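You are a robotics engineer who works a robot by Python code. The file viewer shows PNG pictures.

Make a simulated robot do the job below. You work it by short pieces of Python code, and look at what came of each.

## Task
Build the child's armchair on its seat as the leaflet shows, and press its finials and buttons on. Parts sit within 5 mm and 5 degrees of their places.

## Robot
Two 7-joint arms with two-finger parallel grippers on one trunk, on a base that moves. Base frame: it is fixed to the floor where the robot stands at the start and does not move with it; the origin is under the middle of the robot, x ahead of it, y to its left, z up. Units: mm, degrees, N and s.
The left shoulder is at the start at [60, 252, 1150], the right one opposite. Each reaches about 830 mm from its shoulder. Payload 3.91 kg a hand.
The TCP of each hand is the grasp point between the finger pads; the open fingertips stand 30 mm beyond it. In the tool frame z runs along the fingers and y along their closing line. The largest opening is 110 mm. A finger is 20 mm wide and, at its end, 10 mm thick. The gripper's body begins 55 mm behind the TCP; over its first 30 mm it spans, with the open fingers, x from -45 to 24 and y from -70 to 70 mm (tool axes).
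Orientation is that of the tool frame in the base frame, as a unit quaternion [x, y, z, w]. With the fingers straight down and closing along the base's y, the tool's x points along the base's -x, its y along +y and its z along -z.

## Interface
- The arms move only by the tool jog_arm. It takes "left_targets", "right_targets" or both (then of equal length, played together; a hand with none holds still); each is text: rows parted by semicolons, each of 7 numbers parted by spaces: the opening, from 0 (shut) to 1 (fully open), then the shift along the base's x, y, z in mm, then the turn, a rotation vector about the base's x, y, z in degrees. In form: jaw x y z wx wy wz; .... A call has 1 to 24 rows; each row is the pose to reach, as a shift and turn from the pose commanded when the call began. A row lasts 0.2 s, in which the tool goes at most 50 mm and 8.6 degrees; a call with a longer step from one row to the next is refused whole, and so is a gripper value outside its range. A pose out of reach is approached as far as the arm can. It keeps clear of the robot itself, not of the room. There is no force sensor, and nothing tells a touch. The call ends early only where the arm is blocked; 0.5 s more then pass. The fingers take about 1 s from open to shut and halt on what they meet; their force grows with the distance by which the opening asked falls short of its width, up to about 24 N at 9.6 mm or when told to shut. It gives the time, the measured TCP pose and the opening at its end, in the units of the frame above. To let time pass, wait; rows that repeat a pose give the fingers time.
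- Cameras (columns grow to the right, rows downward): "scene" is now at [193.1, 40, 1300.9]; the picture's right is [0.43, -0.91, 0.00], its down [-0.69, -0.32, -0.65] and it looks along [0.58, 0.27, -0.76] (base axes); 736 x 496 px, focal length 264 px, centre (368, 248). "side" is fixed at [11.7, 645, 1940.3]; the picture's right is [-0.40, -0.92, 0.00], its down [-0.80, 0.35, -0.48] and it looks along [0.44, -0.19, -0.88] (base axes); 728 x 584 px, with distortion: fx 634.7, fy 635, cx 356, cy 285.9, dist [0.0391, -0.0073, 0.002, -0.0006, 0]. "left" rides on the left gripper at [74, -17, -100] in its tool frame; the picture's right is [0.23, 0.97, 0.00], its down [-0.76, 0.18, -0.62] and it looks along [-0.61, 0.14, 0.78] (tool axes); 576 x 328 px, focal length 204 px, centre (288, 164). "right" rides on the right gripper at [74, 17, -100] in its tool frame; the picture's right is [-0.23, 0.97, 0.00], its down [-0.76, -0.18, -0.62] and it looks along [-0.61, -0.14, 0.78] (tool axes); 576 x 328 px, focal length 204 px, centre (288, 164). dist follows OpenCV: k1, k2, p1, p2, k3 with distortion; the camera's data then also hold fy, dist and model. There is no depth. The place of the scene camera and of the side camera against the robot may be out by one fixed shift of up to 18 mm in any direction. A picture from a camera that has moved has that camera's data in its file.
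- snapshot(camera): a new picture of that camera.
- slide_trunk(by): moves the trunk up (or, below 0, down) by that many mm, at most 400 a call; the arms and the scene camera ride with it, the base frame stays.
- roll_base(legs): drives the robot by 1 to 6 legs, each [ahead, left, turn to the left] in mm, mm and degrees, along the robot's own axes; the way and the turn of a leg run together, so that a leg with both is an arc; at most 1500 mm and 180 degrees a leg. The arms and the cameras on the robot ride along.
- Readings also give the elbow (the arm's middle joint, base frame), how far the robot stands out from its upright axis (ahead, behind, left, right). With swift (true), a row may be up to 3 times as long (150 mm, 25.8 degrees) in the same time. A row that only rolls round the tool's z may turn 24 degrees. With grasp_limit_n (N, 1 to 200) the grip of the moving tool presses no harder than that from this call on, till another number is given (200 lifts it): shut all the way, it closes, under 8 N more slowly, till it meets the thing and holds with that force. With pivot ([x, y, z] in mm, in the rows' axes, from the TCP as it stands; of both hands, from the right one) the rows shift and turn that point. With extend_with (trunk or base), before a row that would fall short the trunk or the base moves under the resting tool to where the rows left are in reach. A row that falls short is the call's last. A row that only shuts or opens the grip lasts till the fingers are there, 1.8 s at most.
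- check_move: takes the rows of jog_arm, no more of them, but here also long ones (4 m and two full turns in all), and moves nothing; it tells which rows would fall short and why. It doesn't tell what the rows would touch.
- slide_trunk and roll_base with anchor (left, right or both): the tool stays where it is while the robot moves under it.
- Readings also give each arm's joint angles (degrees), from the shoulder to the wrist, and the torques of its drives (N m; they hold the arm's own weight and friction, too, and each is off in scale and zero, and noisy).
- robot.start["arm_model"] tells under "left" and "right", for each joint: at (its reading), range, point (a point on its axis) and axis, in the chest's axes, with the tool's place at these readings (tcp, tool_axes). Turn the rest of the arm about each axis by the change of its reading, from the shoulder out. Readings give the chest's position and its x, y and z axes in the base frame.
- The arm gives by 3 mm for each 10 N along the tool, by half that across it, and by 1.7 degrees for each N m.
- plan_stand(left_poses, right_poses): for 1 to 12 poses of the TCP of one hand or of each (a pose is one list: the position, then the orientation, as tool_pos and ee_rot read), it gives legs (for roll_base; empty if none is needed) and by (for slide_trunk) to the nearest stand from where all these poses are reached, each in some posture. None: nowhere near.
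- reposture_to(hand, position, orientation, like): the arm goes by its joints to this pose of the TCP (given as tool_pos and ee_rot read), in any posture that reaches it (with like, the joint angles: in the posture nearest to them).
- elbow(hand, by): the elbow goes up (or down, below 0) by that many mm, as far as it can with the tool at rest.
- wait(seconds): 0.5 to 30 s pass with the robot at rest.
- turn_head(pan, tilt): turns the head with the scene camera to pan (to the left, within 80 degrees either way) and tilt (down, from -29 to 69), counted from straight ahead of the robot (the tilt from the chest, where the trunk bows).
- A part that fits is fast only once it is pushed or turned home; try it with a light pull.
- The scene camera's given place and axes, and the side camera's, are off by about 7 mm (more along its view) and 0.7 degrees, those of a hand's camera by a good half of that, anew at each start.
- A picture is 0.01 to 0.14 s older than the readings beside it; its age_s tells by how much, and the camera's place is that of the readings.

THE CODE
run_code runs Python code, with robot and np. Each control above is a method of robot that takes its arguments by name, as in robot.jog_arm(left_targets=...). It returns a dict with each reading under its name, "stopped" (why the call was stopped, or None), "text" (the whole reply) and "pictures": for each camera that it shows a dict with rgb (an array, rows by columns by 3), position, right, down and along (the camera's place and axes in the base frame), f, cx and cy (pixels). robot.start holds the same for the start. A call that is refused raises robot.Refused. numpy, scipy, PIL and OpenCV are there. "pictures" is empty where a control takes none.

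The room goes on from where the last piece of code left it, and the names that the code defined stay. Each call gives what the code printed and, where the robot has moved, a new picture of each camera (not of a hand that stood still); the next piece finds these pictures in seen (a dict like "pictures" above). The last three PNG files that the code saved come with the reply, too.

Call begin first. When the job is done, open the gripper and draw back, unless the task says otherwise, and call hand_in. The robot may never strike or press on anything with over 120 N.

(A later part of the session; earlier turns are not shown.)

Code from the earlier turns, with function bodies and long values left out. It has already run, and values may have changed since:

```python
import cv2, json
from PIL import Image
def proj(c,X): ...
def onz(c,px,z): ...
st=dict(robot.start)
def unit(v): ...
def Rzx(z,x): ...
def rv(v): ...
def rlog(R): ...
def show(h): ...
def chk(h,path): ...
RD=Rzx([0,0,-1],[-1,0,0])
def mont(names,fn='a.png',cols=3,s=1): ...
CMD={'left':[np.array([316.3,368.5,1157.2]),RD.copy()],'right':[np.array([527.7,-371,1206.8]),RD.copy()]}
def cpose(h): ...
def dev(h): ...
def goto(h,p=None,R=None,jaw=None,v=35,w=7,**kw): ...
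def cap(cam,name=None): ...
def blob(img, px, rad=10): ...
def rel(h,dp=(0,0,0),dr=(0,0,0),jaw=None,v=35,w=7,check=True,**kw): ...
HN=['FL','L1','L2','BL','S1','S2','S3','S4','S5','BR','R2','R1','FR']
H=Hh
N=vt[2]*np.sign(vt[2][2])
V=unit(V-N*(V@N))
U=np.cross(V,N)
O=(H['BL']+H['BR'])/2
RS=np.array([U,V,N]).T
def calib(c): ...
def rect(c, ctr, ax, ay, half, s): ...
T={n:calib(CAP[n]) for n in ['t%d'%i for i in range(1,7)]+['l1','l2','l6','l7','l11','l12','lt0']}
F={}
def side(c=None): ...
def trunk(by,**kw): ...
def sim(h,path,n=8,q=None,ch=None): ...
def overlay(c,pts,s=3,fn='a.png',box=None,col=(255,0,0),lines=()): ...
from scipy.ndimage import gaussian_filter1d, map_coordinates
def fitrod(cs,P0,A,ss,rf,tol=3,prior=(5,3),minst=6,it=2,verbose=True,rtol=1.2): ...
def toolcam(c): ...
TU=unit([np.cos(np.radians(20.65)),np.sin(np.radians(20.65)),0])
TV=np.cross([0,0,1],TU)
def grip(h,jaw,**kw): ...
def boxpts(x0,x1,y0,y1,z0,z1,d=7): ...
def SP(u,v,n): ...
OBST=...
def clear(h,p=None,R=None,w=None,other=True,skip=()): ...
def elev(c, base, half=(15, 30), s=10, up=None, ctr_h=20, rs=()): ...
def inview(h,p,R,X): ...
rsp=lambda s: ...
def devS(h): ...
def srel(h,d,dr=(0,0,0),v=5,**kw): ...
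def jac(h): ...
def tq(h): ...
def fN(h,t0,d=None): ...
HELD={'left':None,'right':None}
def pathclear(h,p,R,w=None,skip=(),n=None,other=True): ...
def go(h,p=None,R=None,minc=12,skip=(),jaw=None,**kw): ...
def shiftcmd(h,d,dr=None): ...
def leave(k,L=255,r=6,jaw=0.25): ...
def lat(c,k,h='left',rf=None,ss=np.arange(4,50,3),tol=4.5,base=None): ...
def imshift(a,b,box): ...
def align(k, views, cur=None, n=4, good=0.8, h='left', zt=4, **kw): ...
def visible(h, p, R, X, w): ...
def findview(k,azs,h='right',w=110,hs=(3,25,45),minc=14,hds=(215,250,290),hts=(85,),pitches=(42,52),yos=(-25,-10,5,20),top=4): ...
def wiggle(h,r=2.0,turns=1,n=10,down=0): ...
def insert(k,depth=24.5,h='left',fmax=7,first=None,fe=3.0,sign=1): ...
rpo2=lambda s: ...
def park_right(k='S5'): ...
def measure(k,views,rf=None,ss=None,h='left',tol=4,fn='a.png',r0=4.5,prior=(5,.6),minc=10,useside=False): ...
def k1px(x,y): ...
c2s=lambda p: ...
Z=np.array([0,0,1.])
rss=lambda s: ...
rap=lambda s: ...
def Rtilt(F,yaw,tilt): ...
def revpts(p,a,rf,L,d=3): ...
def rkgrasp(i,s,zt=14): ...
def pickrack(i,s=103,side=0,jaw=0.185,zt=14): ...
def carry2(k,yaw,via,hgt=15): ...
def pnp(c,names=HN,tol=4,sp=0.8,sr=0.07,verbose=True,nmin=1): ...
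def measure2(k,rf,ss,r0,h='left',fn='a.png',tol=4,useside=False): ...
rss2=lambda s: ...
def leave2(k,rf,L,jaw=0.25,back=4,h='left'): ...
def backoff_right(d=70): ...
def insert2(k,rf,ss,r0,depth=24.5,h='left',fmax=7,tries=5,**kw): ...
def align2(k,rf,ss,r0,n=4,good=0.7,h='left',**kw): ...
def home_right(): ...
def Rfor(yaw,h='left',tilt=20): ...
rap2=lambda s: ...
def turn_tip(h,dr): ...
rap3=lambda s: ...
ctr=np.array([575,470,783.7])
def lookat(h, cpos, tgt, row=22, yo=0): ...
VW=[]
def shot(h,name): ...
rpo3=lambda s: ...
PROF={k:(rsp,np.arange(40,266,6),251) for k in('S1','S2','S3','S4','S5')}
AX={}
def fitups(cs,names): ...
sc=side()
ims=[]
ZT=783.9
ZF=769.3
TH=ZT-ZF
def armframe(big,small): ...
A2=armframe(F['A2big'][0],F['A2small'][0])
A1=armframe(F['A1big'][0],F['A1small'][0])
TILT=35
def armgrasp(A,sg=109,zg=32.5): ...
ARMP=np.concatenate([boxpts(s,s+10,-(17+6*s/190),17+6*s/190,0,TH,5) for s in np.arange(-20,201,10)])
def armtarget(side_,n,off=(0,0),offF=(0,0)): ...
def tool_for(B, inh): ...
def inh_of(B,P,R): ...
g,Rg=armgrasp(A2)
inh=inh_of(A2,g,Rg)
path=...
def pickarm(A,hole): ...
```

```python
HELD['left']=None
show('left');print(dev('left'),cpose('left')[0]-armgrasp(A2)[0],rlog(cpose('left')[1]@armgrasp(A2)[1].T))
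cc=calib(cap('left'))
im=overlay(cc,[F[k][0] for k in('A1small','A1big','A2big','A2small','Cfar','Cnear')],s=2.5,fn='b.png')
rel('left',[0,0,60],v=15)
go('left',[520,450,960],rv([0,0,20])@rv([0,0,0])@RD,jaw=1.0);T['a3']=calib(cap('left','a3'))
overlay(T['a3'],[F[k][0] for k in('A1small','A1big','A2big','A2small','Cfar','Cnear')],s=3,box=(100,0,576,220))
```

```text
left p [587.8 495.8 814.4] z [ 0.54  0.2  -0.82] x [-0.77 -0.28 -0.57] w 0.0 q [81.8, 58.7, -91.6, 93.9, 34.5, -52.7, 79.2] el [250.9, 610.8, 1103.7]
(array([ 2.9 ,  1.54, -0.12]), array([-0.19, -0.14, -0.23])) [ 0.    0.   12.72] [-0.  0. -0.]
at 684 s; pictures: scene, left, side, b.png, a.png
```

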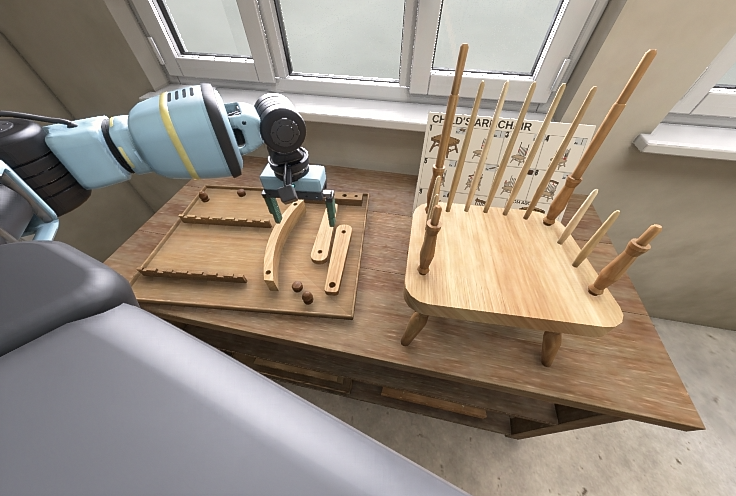

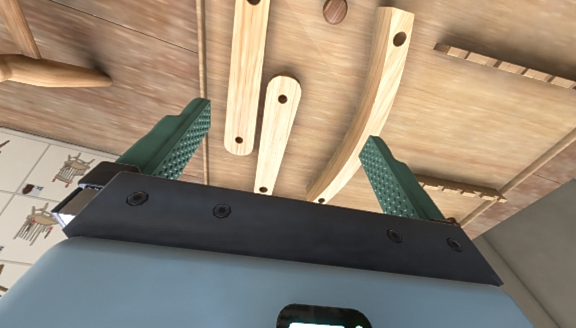

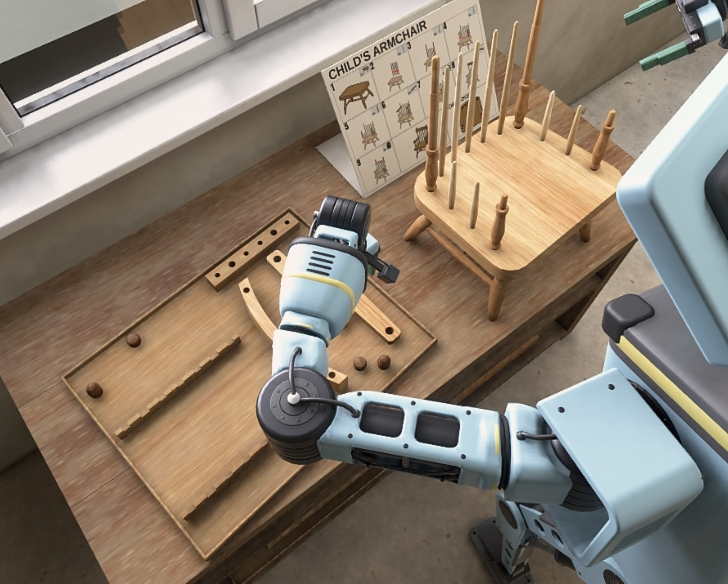

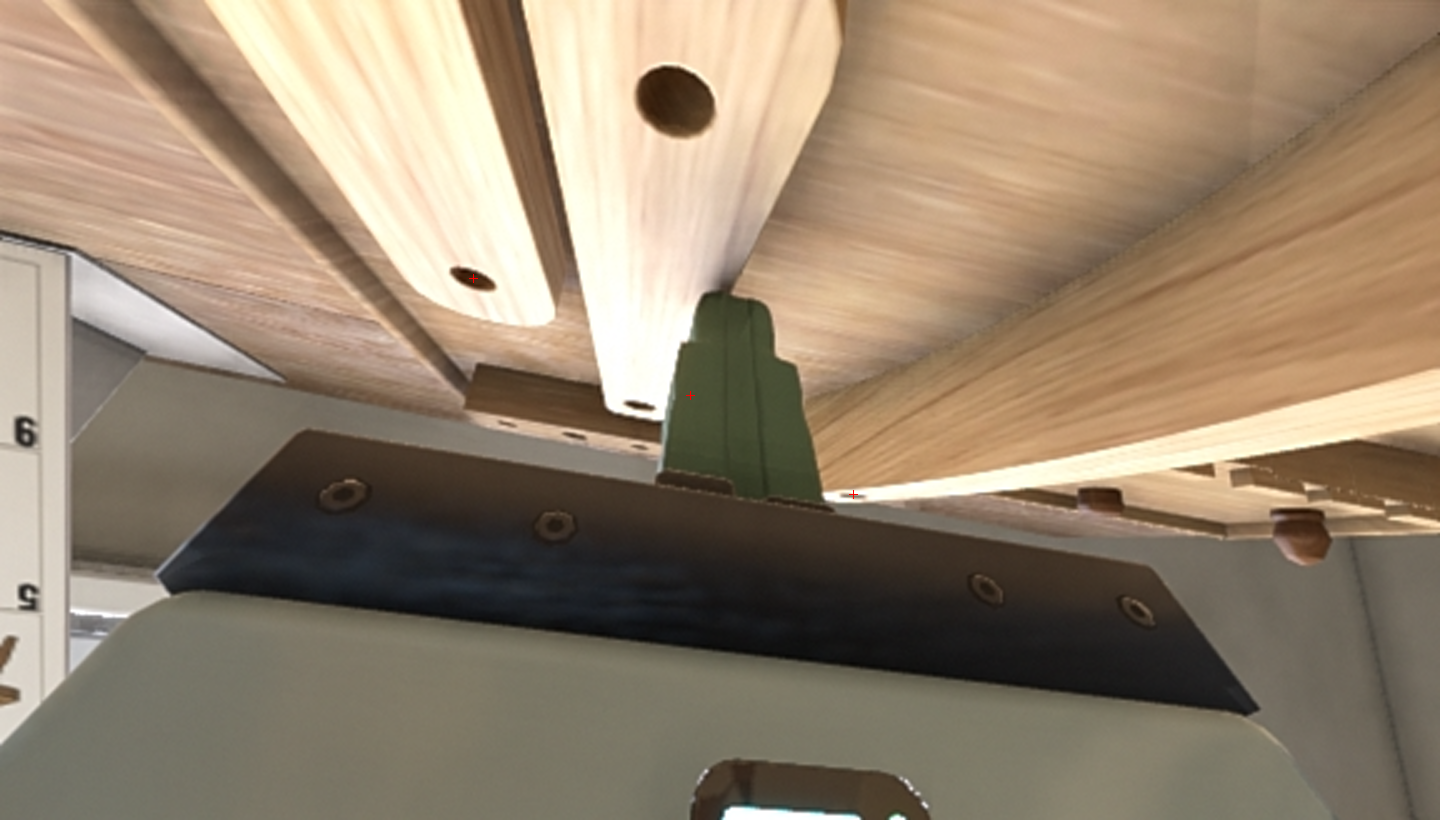

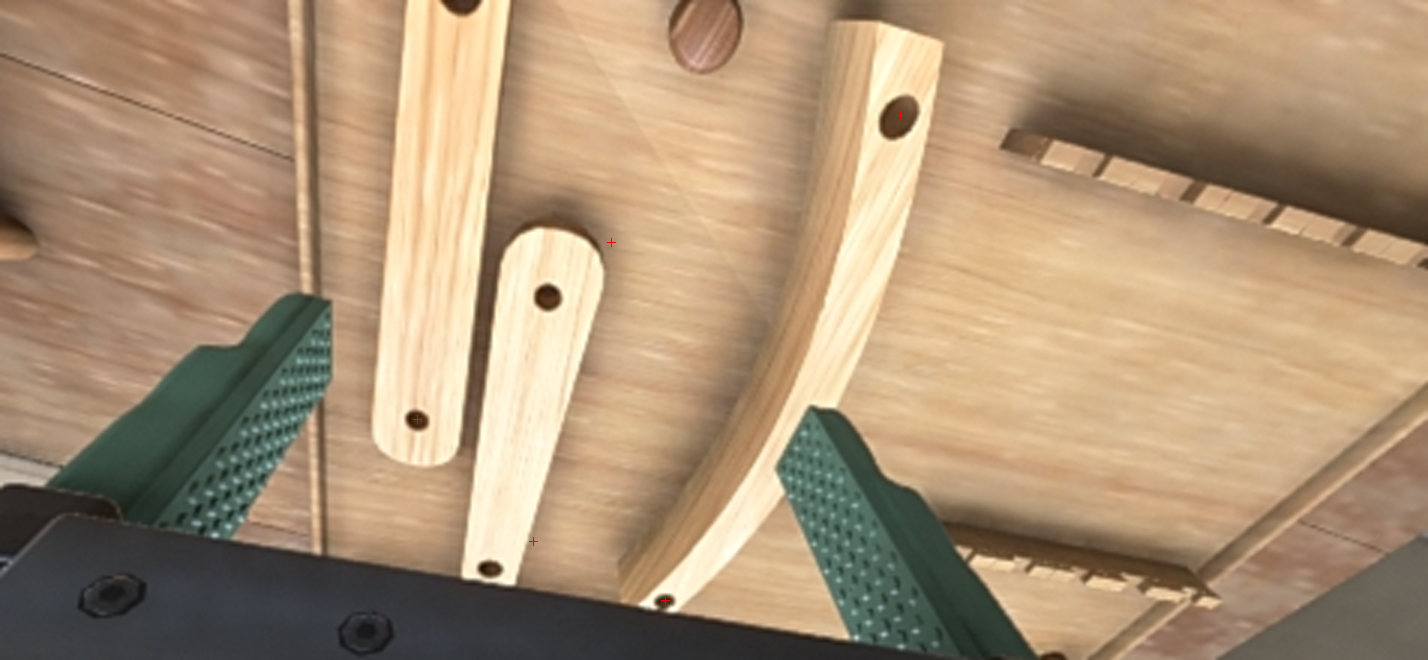

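```python
def holeat(c,guess,z,rad=9):
    b=blob(c['rgb'],proj(c,np.r_[guess[:2],z]) if len(guess)==3 else guess,rad);return None if b is None else onz(c,b[0],z)
c=T['a3'];sc=side()
sm=holeat(c,(100+547.5/3,297.5/3),ZT);bg=holeat(c,(100+490/3,568/3),ZT,6);print(sm,bg,holeat(sc,(276,259),ZT,7),np.linalg.norm(sm-bg))
bg=holeat(sc,(276,259),ZT,7)
A2=armframe(bg,sm);tr=lambda X:((X-ctr)@TU,(X-ctr)@TV);print(tr(sm),tr(bg))
OBST['A1']=ARMP@A1[1].T+A1[0]
b,M=A2;Rv_=Rzx([0,0,-1],M[:,0]);gs=b+M[:,0]*42+Z*33.5
print(gs,clear('left',gs,Rv_,52),[k for k in OBST]);chk('left',[(gs+Z*60,Rv_),(gs,Rv_)])
```

```text
[553.16 458.9  783.9 ] [722.69 521.61 783.9 ] [721.68 522.04 783.9 ] 180.75372628830988
(np.float64(-24.351252913528302), np.float64(-2.6833333030048974)) (np.float64(155.61000712960544), np.float64(-3.032182208621617))
[682.35 507.3  802.8 ] {'A1': 19, 'crest': 43, 'seat': 166, 'leaflet': 204} ['seat', 'leaflet', 'S5', 'S4', 'S3', 'S2', 'S1', 'BL', 'BR', 'crest', 'L2', 'L1', 'R2', 'R1', 'FR', 'FL', 'A1']
left hand would fall short: row 2 (row 2: the arm is stretched; short by 60.0 mm and 0.0 degrees; the last pose is in reach with the trunk moved by -150.0 mm; with extend_with the robot looks for a place from which the rows are in reach)
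at 684 s; pictures: scene, side
```

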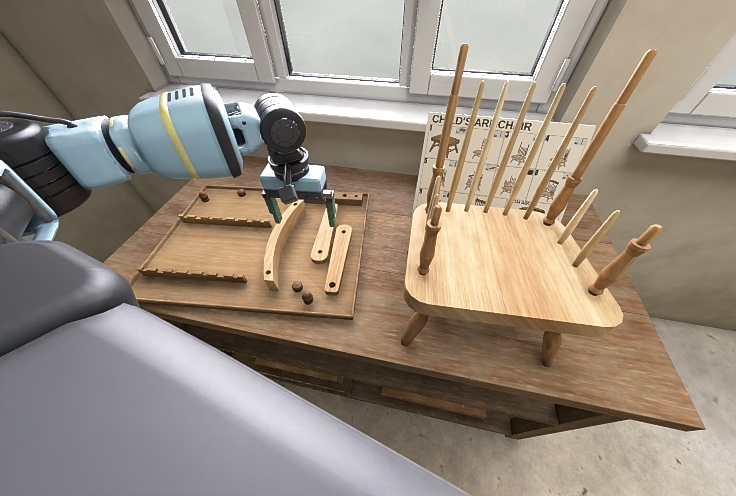

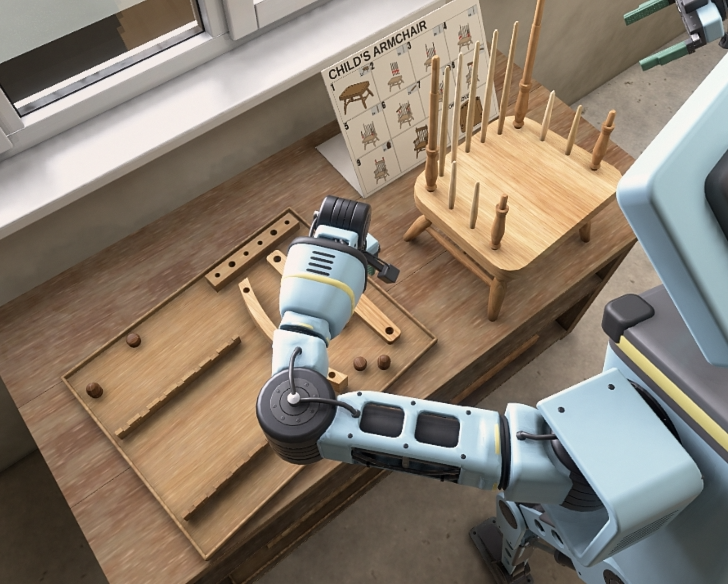

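```python
def checkarm(A,c):
    out=[]
    for s,r in((0,8.5),(180.6,6.5)):
        X=A[0]+A[1][:,0]*s+Z*TH;px=proj(c,X)
        if 5<px[0]<570 and 5<px[1]<200:
            ring=proj(c,X+r*np.array([[np.cos(a),np.sin(a),0] for a in np.linspace(0,6.283,24,endpoint=False)]));rad=np.abs(ring-px).max()
            b=blob(c['rgb'],px,rad+4)
            if b is not None:
                M=cv2.moments(ring.astype(np.float32));off=np.array([M['m10'],M['m01']])/M['m00']-px
                out.append((s,(onz(c,b[0]-off,ZT)-X)@A[1]))
    return out
def pickarm(A,sg=109,lift=20,skip=()):
    g,Rg=armgrasp(A,sg);ds=[]
    go('left',g+Z*100,Rg,jaw=0.5,skip=skip);ds.append(dev('left')[0])
    go('left',g+Z*50,Rg,skip=skip);ds.append(dev('left')[0])
    go('left',g+Z*18,Rg,v=12,skip=skip,minc=3);ds.append(dev('left')[0]);shiftcmd('left',np.mean(ds,0)*.9)
    ck=checkarm(A,calib(cap('left')));print('holes off',ck)
    assert ck and max(abs(o[1][1]) for o in ck)<2.5 and max(abs(o[1][0]) for o in ck)<6,'part not where expected'
    t0=tq('left');goto('left',g+Z*9,Rg,v=5);f=fN('left',t0,Z);assert f<6,'touch %.1f'%f
    goto('left',g+Z*3,Rg,v=5);c=calib(cap('left'));f=fN('left',t0,Z);print(c['P']-g,f);assert f<6,'touch'
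    rel('left',[0,0,-min(4,(c['P']-g)[2])],v=4);c1=calib(cap('left'));print(c1['P']-g,fN('left',t0,Z))
    grip('left',0);c2=calib(cap('left'));P=(c1['P']+c2['P'])/2
    o,M=inh_of(A,P,c2['R']);print('inh',o,M[:,0])
    rel('left',[0,0,lift],v=6);c3=calib(cap('left'));print('width',st['left_width'])
    for cc in(c1,c2,c3):
        X=cc['P']+cc['R']@(o+M[:,2]*TH);b=blob(cc['rgb'],proj(cc,X),14);print(proj(cc,X),b)
    HELD['left']=ARMP@M.T+o
    mont([cc['rgb'][:220,170:430] for cc in(c1,c2,c3)],s=2);return (o,M),c3
g,Rg=armgrasp(A2,52);print(clear('left',g,Rg,55))
AH,c3=pickarm(A2,52,lift=3)
assert 33<st['left_width']<42
rel('left',TV*22-TU*25,v=8);rel('left',[0,0,-3],v=4);grip('left',0.5);HELD['left']=None
rel('left',[0,0,70],v=15)
```

```text
{'A1': 16, 'crest': 43, 'seat': 160, 'BL': 206}
holes off [(0, array([1.37, 0.35, 0.  ]))]
[1.   0.06 4.24] 0.05447871144402151
[ 1.79 -0.37 -1.04] -0.39619328739906734
width 37.1 None []
inh [-23.41   1.01  54.63] [ 0.82 -0.   -0.57]
width 37.1
[283.35 154.47] (array([281.65, 154.43]), np.float64(92.24747185651593))
[283.35 154.47] (array([281.29, 154.68]), np.float64(91.61612580674485))
[283.35 154.47] (array([281.3 , 154.66]), np.float64(91.99003322259136))
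width 55.2 None []
at 696 s; pictures: scene, left, side, a.png
```

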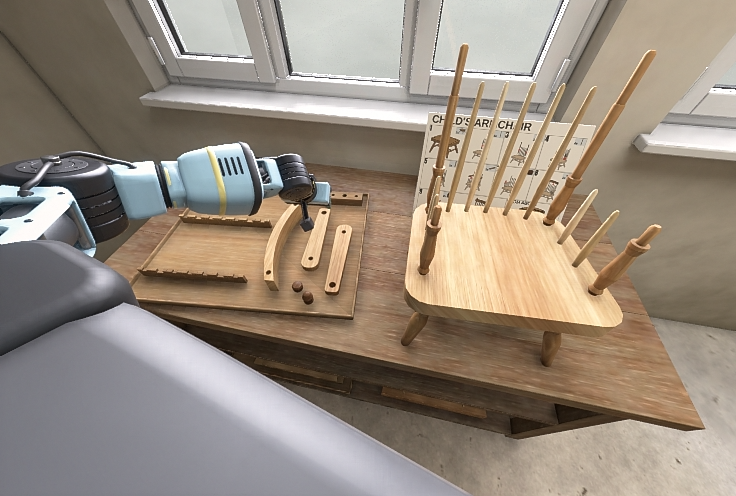

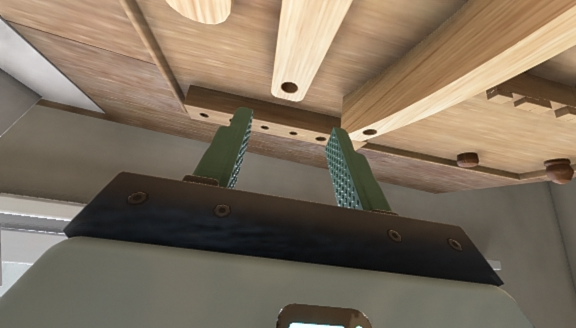

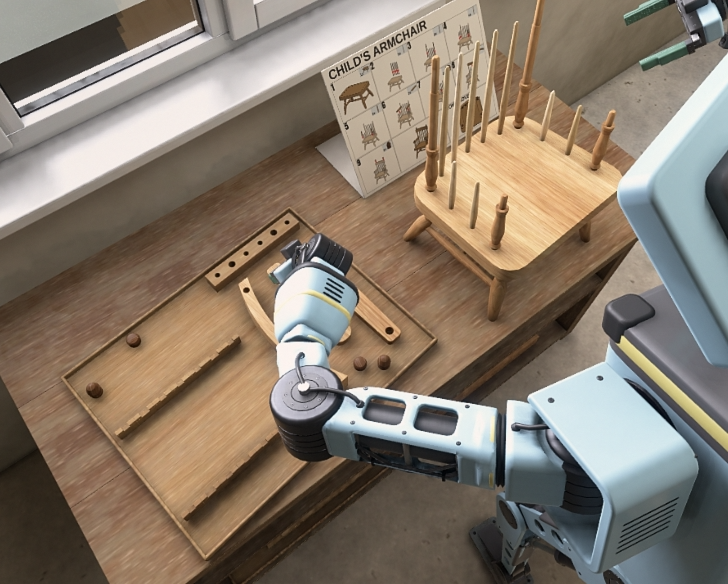

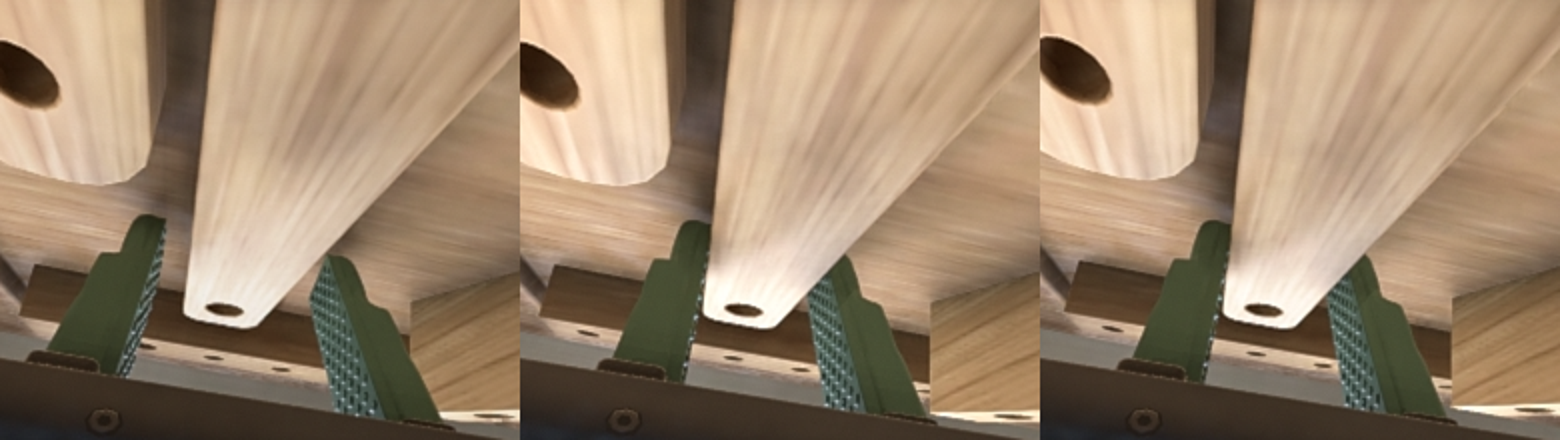

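```python
go('left',[540,450,950],rv([0,0,20])@rv([0,0,0])@RD,jaw=0.9);c=T['a4']=calib(cap('left','a4'))
A2g=(A2[0]+TV*22-TU*25,A2[1]);ck=checkarm(A2g,c);print(ck)
sc=side();bgs=holeat(sc,A2g[0],ZT,7);print((bgs-A2g[0])@A2g[1])
sm=A2g[0]+A2g[1]@(np.array([180.6,0,0])+dict(ck)[180.6]);A2=armframe(bgs,sm);print(np.linalg.norm((sm-bgs)[:2]))
AH,c3=pickarm(A2,109,lift=25)
```

```text
[(0, array([-0.28,  2.36,  0.  ])), (180.6, array([-0.28,  1.48,  0.  ]))]
[-0.51  1.49 14.6 ]
180.821926462321
holes off [(0, array([1.08, 0.75, 0.  ]))]
[-0.9   2.38  3.27] 0.5955770605891347
[-0.63  1.04 -2.65] 0.264724758239586
width 40.5 None []
inh [-71.09  -0.88  87.37] [ 0.82 -0.   -0.57]
width 40.5
[273.09 170.62] (array([272.8 , 170.68]), np.float64(40.57305176173534))
[273.09 170.62] (array([273.64, 170.55]), np.float64(40.17270890288839))
[273.09 170.62] (array([273.62, 170.62]), np.float64(42.39605818864382))
at 706 s; pictures: scene, left, side, a.png
```

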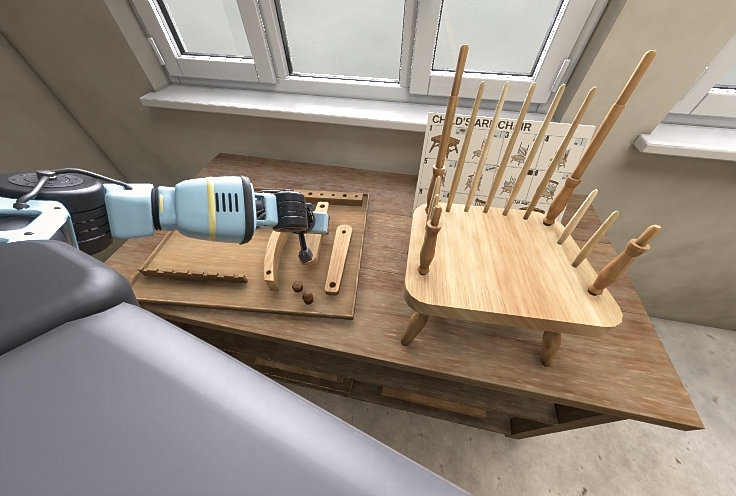

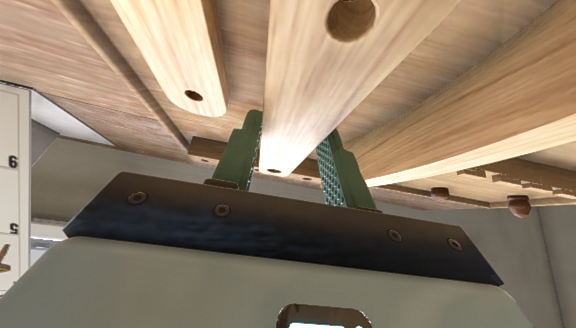

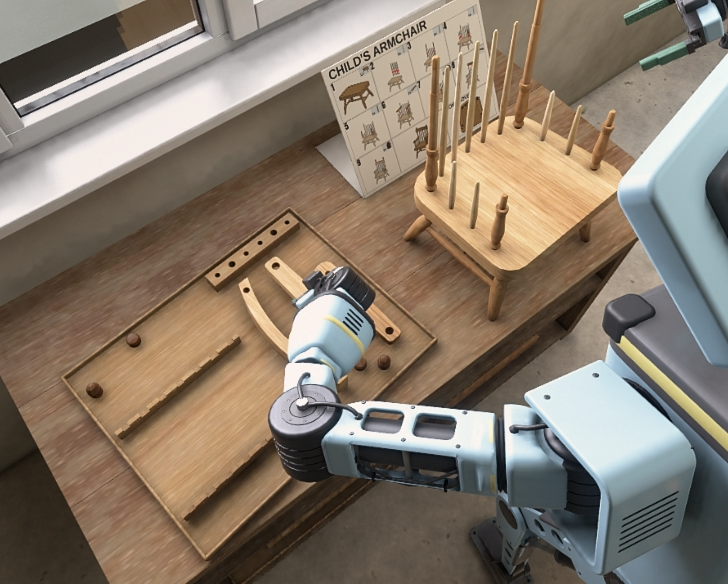

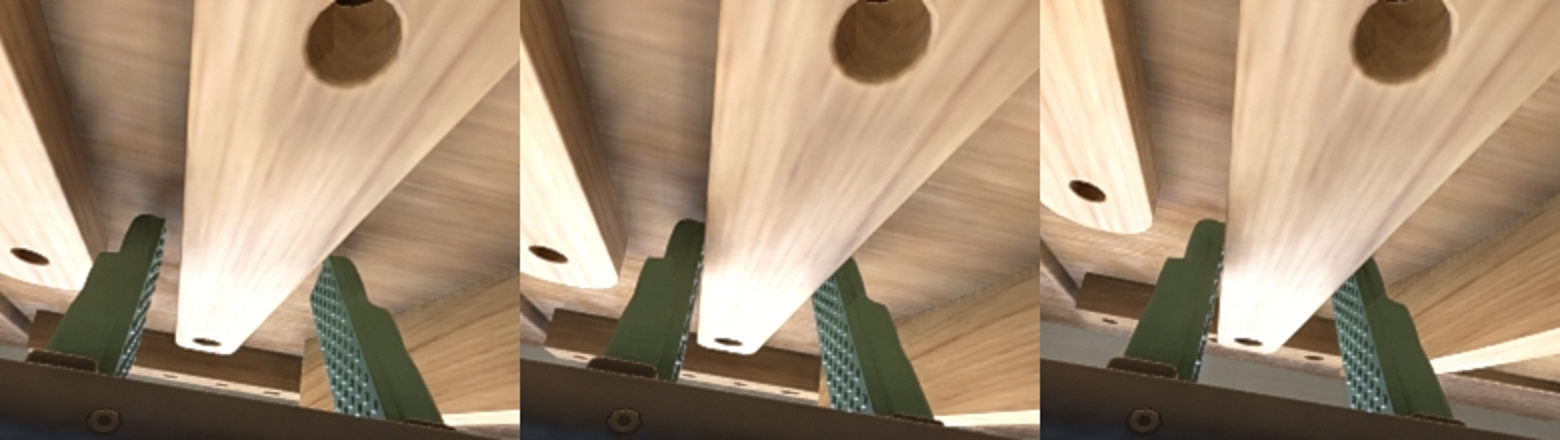

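```python
def armview(AH,c,fn='a.png'):
    tc=toolcam(c);o,M=AH;ims=[]
    for s,r in((180.6,6.5),(0,8.5)):
        X=o+M[:,0]*s+M[:,2]*TH;im=rect(tc,X,M[:,1],M[:,0],20,10);cv2.circle(im,(200,200),int(r*10),(255,0,0),1);ims.append(im)
    mont(ims,fn,2)
def armrefine(AH,c):
    tc=toolcam(c);o,M=AH;d=[]
    for s,r in((0,8.4),(180.6,6.4)):
        X=o+M[:,0]*s+M[:,2]*TH;im=rect(tc,X,M[:,1],M[:,0],14,10).astype(np.float32).mean(2);ok=im>5
        g=np.abs(np.gradient(cv2.GaussianBlur(im,(0,0),3),axis=1))*cv2.erode(ok.astype(np.uint8),np.ones((21,21),np.uint8))
        best=max(((sum(map_coordinates(g,[[139.5+dy+r*10*np.sin(a)],[139.5+dx+sg*r*10*np.cos(a)]],order=1)[0] for a in np.linspace(-.9,.4,9) for sg in(-1,1)),dx,dy) for dx in range(-40,41,2) for dy in (range(-30,31,3) if s else [0])))
        d.append((best[1]/10,best[2]/10))
    print('lateral/along',d)
    o2=o+M[:,1]*d[0][0]+M[:,0]*d[1][1];ax=unit(M[:,0]*180.6+M[:,1]*(d[1][0]-d[0][0]))
    return o2,np.array([ax,np.cross(M[:,2],ax),M[:,2]]).T
rel('left',[0,0,130])
c=cap('left');AH2=armrefine(AH,c);armview(AH2,c);print(AH2)
Rg=cpose('left')[1]
print(go('left',[560,450,1200],Rg))
trunk(50)
```

```text
lateral/along [(-0.6, 0.0), (-0.6, 0.9)]
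(array([-70.36,  -0.28,  86.85]), array([[ 0.82, -0.  , -0.57],
       [-0.  , -1.  , -0.  ],
       [-0.57,  0.  , -0.82]]))
{}
None [] [28.3, 88.4, 1253.8] [[0.9861, 0.0059, -0.1663], [-0.006, 1.0, 0.0], [0.1663, 0.001, 0.9861]] [-505.0, 10.0]
at 710 s; pictures: scene, right, left, side, a.png
```

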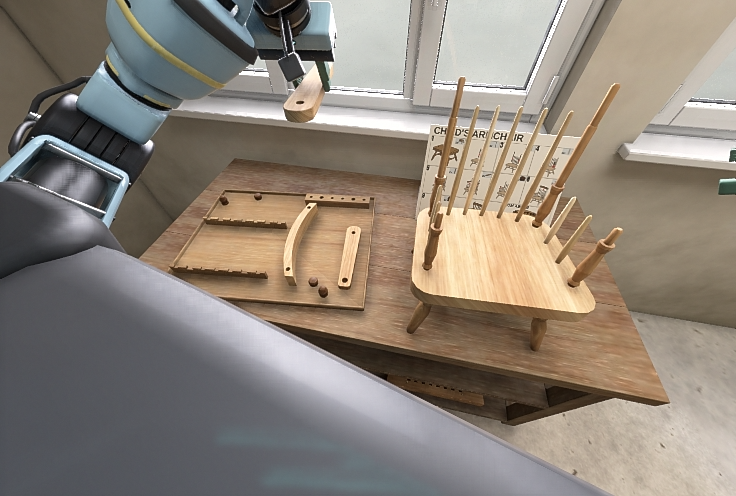

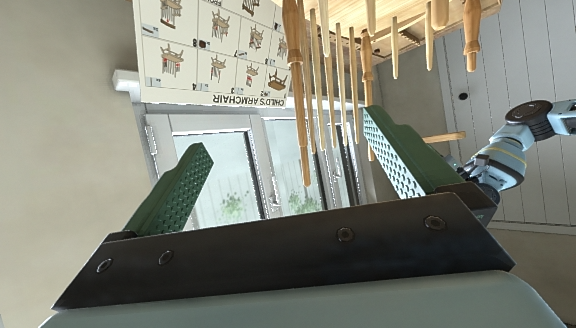

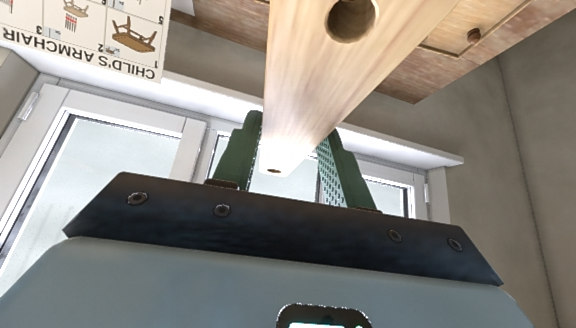

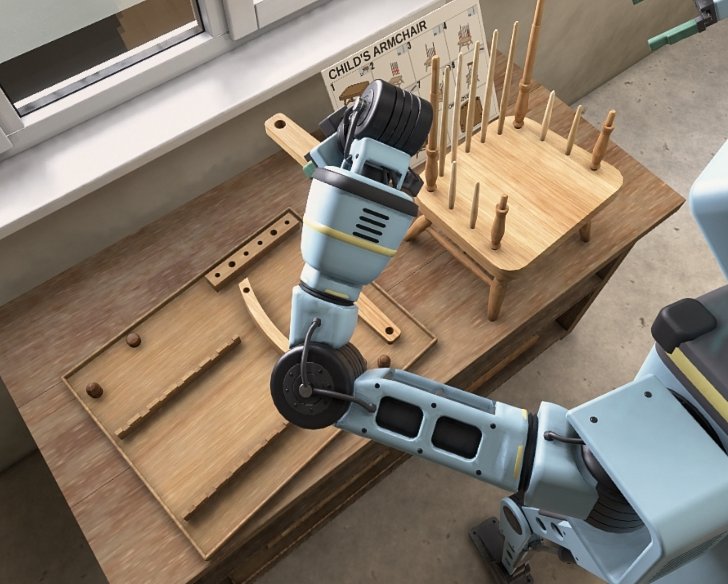

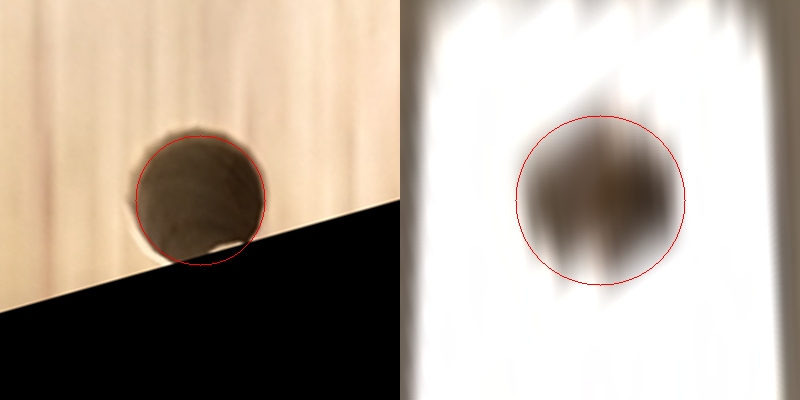

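```python
AH=AH2;HELD['left']=ARMP@AH[1].T+AH[0]
for k in('BL','BR'): OBST[k]=revpts(AX[k][0]-AX[k][1]*13,AX[k][1],rpo3,328,4)
def postoff(k,n): return ((AX[k][0]+AX[k][1]*(n+12)-H[k])@RS)[:2]
def armpose(sd,n,off,offF=None): return tool_for(armtarget(sd,n,off,off if offF is None else offF),AH)
ds=[]
p,R=armpose('L',345,(2.5,1));print(go('left',p+V*120,R));ds.append(dev('left')[0]);print(go('left',p,R));ds.append(dev('left')[0])
p,R=armpose('L',315,(2.5,1));print(go('left',p,R,minc=5,v=12));ds.append(dev('left')[0]);print(np.array(ds));show('left')
tg=H['BL']+N*303
for cp_,row,yo in((SP(-110,-90,250),25,0),(SP(-130,-70,240),25,-10),(SP(-130,-70,240),35,0),(SP(-170,-60,240),30,-15),(SP(-100,-80,230),40,10)):
    p,R=lookat('right',cp_,tg,row,yo);print(clear('right',p,R),visible('right',p,R,tg+N*5-U*12-V*12,110),inview('right',p,R,np.array([tg,tg-U*60,tg-U*120])).tolist())
```

```text
{}
{'BL': 41, 'S1': 91}
{'BL': 12, 'S1': 62, 'S2': 84}
[[ 1.04  1.25  1.8 ]
 [-3.93  1.18  3.51]
 [-1.93 -1.5   2.75]]
left p [ 586.1  198.2 1297. ] z [ 0.48  0.1  -0.87] x [-0.85 -0.19 -0.49] w 40.5 q [116.4, 20.2, -77.4, 82.4, 74.8, -101.2, 70.8] el [351.8, 431.5, 1348.8]
{'BR': 23, 'S3': 34, 'S4': 40, 'S5': 43} True [[309.0, 113.0], [362.0, 113.0], [434.0, 112.0]]
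{'S4': 31, 'S3': 38, 'BR': 39, 'S5': 41} True [[346.0, 106.0], [404.0, 111.0], [496.0, 118.0]]
{'S3': 7, 'S4': 21, 'S2': 37, 'S5': 41} True [[316.0, 149.0], [367.0, 153.0], [443.0, 158.0]]
{'S5': 30, 'S4': 35, 'BR': 50, 'S3': 62} False [[369.0, 121.0], [422.0, 128.0], [514.0, 140.0]]
{'S3': 3, 'S2': 5, 'S4': 18, 'S5': 24} True [[285.0, 174.0], [337.0, 175.0], [402.0, 177.0]]
at 715 s; pictures: scene, left, side
```

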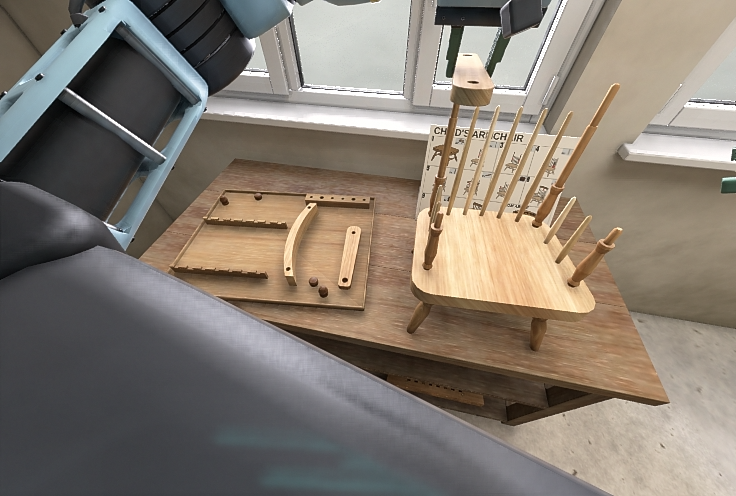

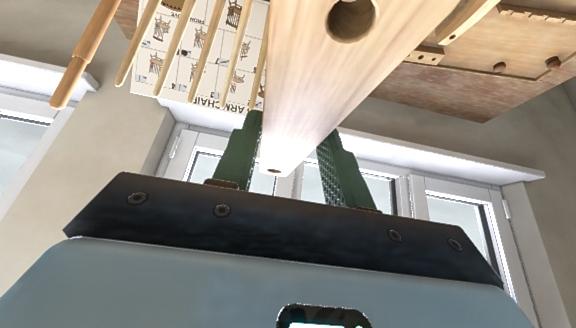

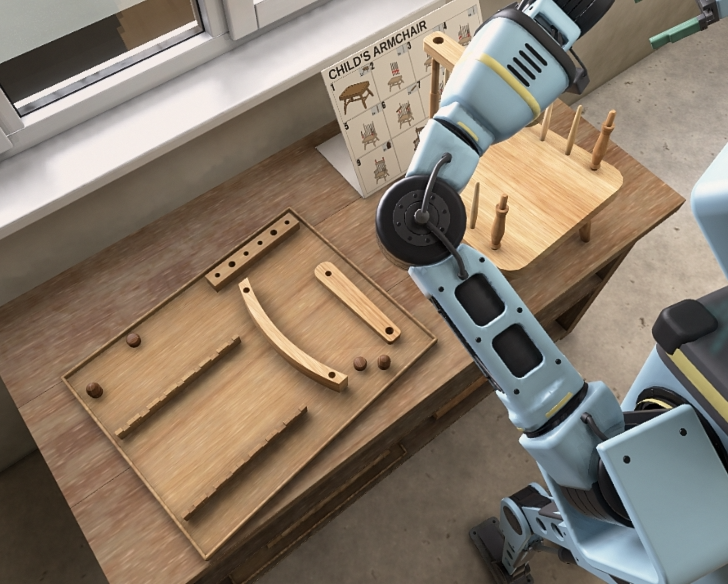

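```python
show('left');show('right')
p,R=lookat('right',SP(-130,-70,240),H['BL']+N*303,25,-10)
print(pathclear('right',p,R))
print(go('right',p,R))
c=calib(cap('right','ar1'));Image.fromarray(c['rgb']).resize((1152,656),Image.BICUBIC).save('a.png')
print(devS('left'))
print(PROF['BL'][1],PROF['BL'][2],[ (s,PROF['BL'][0](s)) for s in range(0,330,10)])
```

```text
left p [ 586.1  198.2 1297. ] z [ 0.48  0.1  -0.87] x [-0.85 -0.19 -0.49] w 40.5 q [116.4, 20.2, -77.4, 82.4, 74.8, -101.2, 70.8] el [351.8, 431.5, 1348.8]
right p [ 681.2 -218.8 1186.1] z [ 0.3   0.77 -0.56] x [-0.21 -0.52 -0.83] w 110.1 q [83.4, 32.7, -30.6, 46.5, 94.1, -89.0, -61.4] el [334.3, -327.2, 1195.9]
{'BR': 1, 'S5': 17, 'S4': 26}
Traceback (most recent call last):
  File "code108", line 4, in <module>
    print(go('right',p,R))
          ~~^^^^^^^^^^^^^
  File "code44", line 21, in go
    if cl and min(cl.values())<minc: raise RuntimeError('clearance %s'%cl)
                                     ^^^^^^^^^^^^^^^^^^^^^^^^^^^^^^^^^^^^^
RuntimeError: clearance {'BR': 1, 'S5': 17, 'S4': 26}
at 715 s; pictures: none, as the robot has not moved
```

```python
p,R=lookat('right',SP(-130,-70,240),H['BL']+N*303,25,-10)
p0,R0=cpose('right')
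print((p0-O)@RS,(p-O)@RS,R[:,2]@RS,clear('right',p,R))
def pathclear2(h,pts,**kw):
    sv=[CMD[h][0].copy(),CMD[h][1].copy()];out=[]
    try:
        for p_,R_ in pts:
            out.append(pathclear(h,p_,R_,**kw));CMD[h]=[np.array(p_,float),R_.copy()]
    finally: CMD[h]=sv
    return out
for wp in [SP(-140,-140,330),SP(-120,-120,320),SP(-150,-100,330)]:
    print(pathclear2('right',[(wp,R),(p,R)]))
```

```text
[-125.05 -292.77  232.97] [-44.29  -9.12 296.16] [ 0.71  0.69 -0.16] {'S4': 31, 'S3': 38, 'BR': 39, 'S5': 41}
[{'BR': 84}, {'BR': 31, 'S4': 31, 'S3': 38}]
[{'BR': 56, 'FR': 94}, {'BR': 29, 'S4': 31, 'S3': 38}]
[{'BR': 81, 'FR': 97}, {'S4': 31, 'S3': 38, 'BR': 39}]
at 715 s; pictures: none, as the robot has not moved
```

```python
print(go('right',SP(-150,-100,330),R));print(go('right',p,R))
c=calib(cap('right','ar1'));Image.fromarray(c['rgb']).resize((1152,656),Image.BICUBIC).save('a.png')
print(devS('left'),devS('right'))
print(PROF['BL'][1],PROF['BL'][2],[ (int(s),round(float(PROF['BL'][0](s)),1)) for s in range(0,330,10)])
```

```text
{'BR': 81, 'FR': 97}
{'S4': 31, 'S3': 38, 'BR': 39}
(array([-3.23, -1.81,  2.12]), array([-0.16, -0.41,  0.38])) (array([-1.  ,  1.59,  0.46]), array([ 0.25, -0.15, -0.08]))
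[ 50  56  62  68  74  80  86  92  98 104 110 116 150 156 162 168 174 180 186 192 198 204 210 216 222 228 234 240 246 252 268 273 278 283 288 293 298 303 308
 313 318] 301 [(0, 7.4), (10, 7.4), (20, 7.4), (30, 9.0), (40, 9.0), (50, 9.7), (60, 10.7), (70, 11.8), (80, 11.4), (90, 10.7), (100, 10.0), (110, 9.2), (120, 8.5), (130, 10.3), (140, 11.0), (150, 7.5), (160, 7.5), (170, 7.5), (180, 7.5), (190, 7.5), (200, 7.5), (210, 7.5), (220, 7.5), (230, 7.5), (240, 7.5), (250, 7.5), (260, 7.5), (270, 5.5), (280, 5.5), (290, 5.5), (300, 5.5), (310, 5.5), (320, 5.5)]
at 718 s; pictures: scene, right, side, a.png
```

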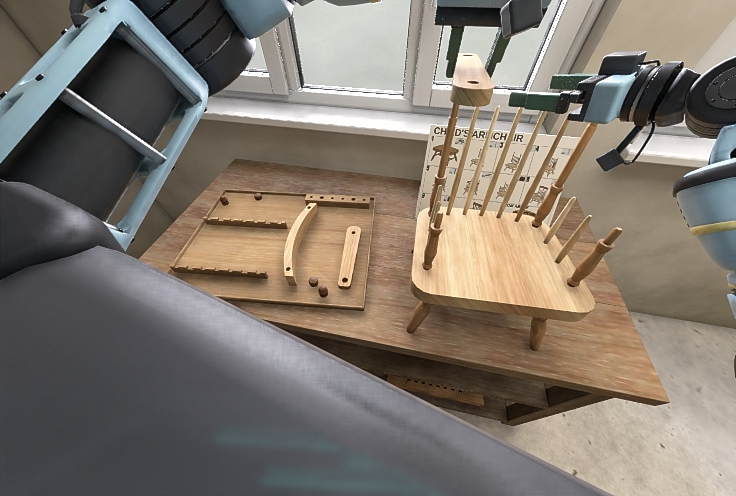

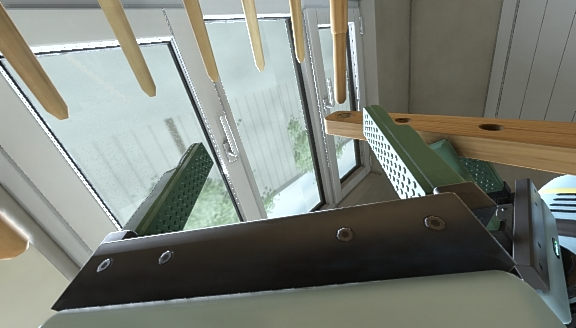

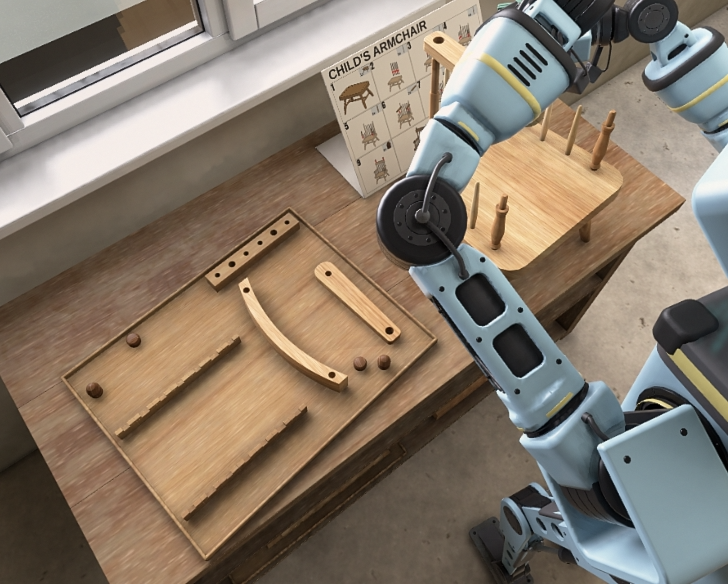

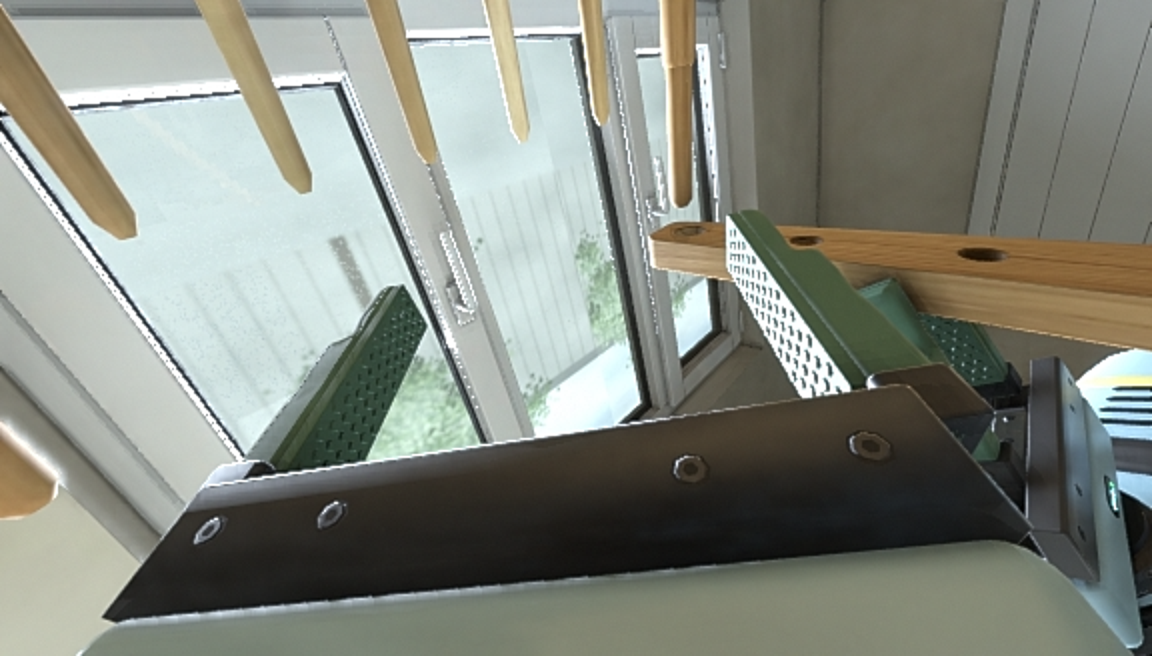

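```python
def armnow(meas=True):
    cl=calib(cap('left'));P,R=cl['P'],cl['R'];return P+R@AH[0],R@AH[1]
def ringpts(X,M,r,n=24): return [X+r*(M[:,0]*np.cos(a)+M[:,1]*np.sin(a)) for a in np.linspace(0,2*np.pi,n,endpoint=False)]
def rlines(P): return [(P[i],P[(i+1)%len(P)]) for i in range(len(P))]
B=armnow();print('big hole',(B[0]-H['BL'])@RS,'small',(B[0]+B[1][:,0]*180.6-H['FL'])@RS,'up',np.degrees(B[1][:,2]@RS))
pa,aa=AX['BL'];tip=pa+aa*(303+12);print((tip-H['BL'])@RS)
px=proj(c,tip);box=(px[0]-40,px[1]-45,px[0]+40,px[1]+35)
im1=overlay(c,[tip],8,None,box,lines=rlines(ringpts(B[0],B[1],8.5))+[(tip,tip-aa*70)])
im0=overlay(c,[],8,None,box)
s=side();px=proj(s,B[0]);box=(px[0]-32,px[1]-24,px[0]+32,px[1]+40)
im3=overlay(s,[tip],10,None,box,lines=rlines(ringpts(B[0]+B[1][:,2]*TH,B[1],8.5))+[(tip,tip-aa*70)]);im2=overlay(s,[],10,None,box)
mont([im0,im1,im2,im3],cols=2)
```

```text
big hole [ -0.4    0.44 318.06] small [ -0.85  -0.54 316.98] up [-0.33  0.14 57.29]
[  1.83   1.41 302.98]
at 718 s; pictures: a.png
```

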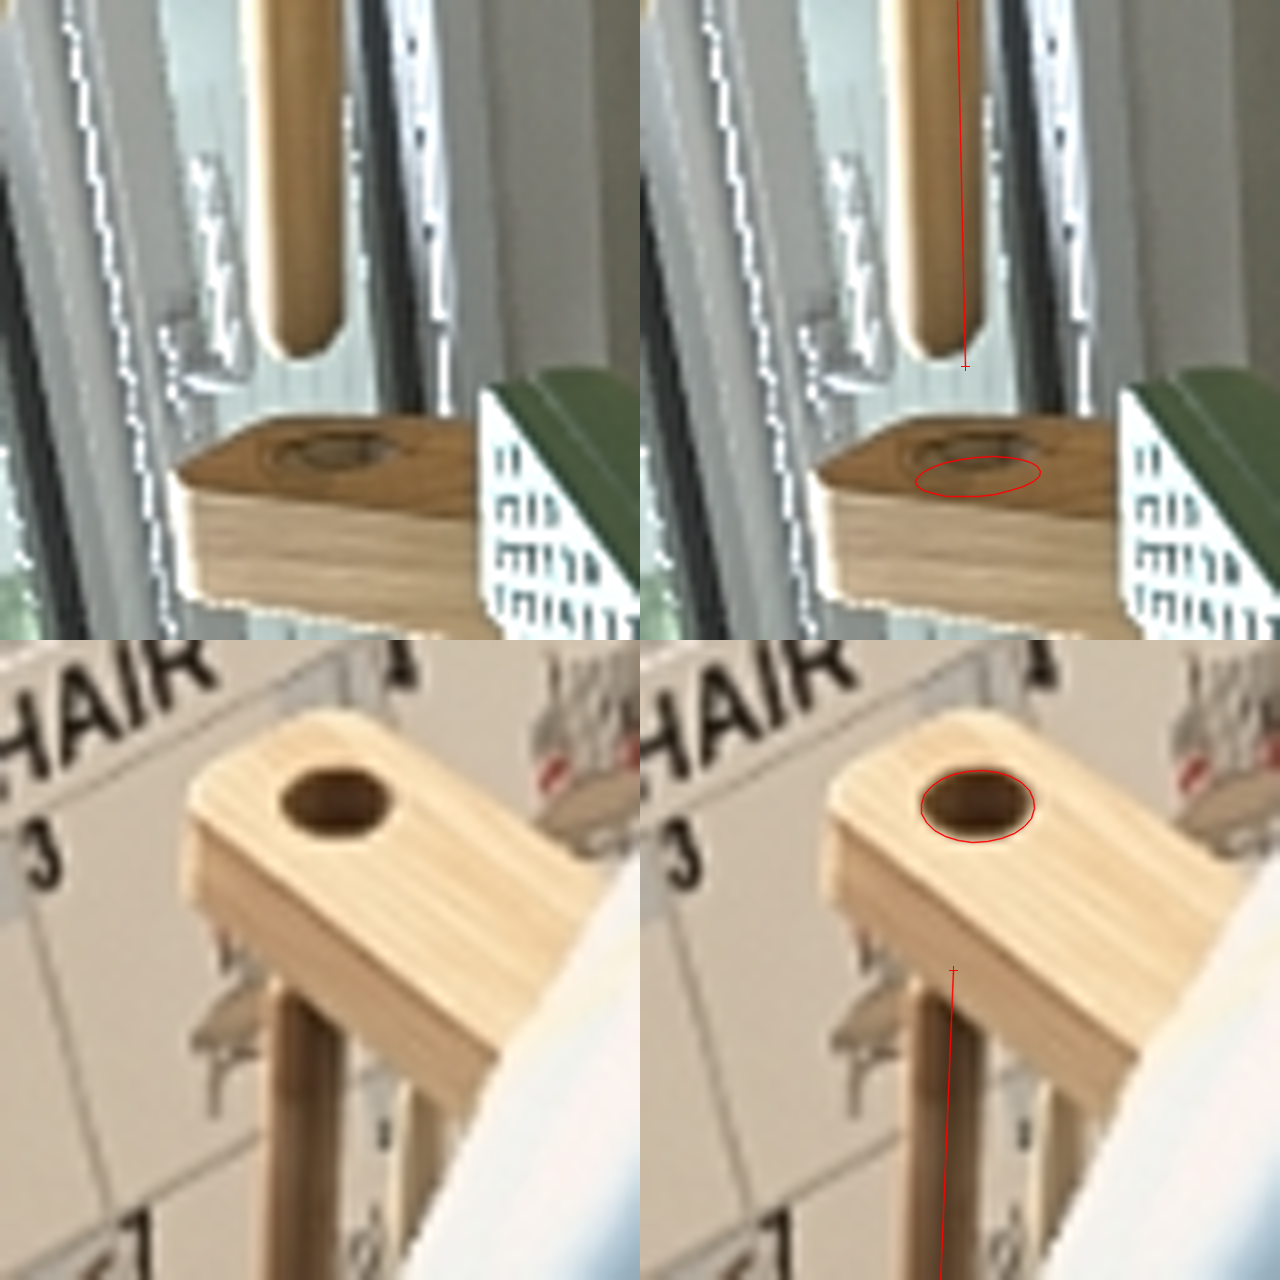

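```python
def lookB(k='BL',nn=None,fn='a.png',hw=40):
    B=armnow();print('big hole',(B[0]-H['B'+k[1]])@RS,'small',(B[0]+B[1][:,0]*180.6-H['F'+k[1]])@RS,'up',np.degrees(B[1][:,2]@RS)[:2],'dev',devS('left')[0])
    c=calib(cap('right'));pa,aa=AX[k];tip=pa+aa*(303+12)
    px=proj(c,B[0]);box=(px[0]-hw,px[1]-hw-10,px[0]+hw,px[1]+hw-10)
    ims=[overlay(c,[],320//hw,None,box)]
    s=side();px=proj(s,B[0]);box=(px[0]-32,px[1]-28,px[0]+32,px[1]+36)
    ims.append(overlay(s,[],10,None,box));mont(ims,fn,2);return B,c,s
srel('left',[3.3,0,-10],v=4)
B,c,s=lookB();t0=tq('left')
```

```text
big hole [  4.62   1.91 307.84] small [  4.14   0.6  306.67] up [-0.35  0.25] dev [-1.51  0.03  1.79]
at 719 s; pictures: scene, left, side, a.png
```

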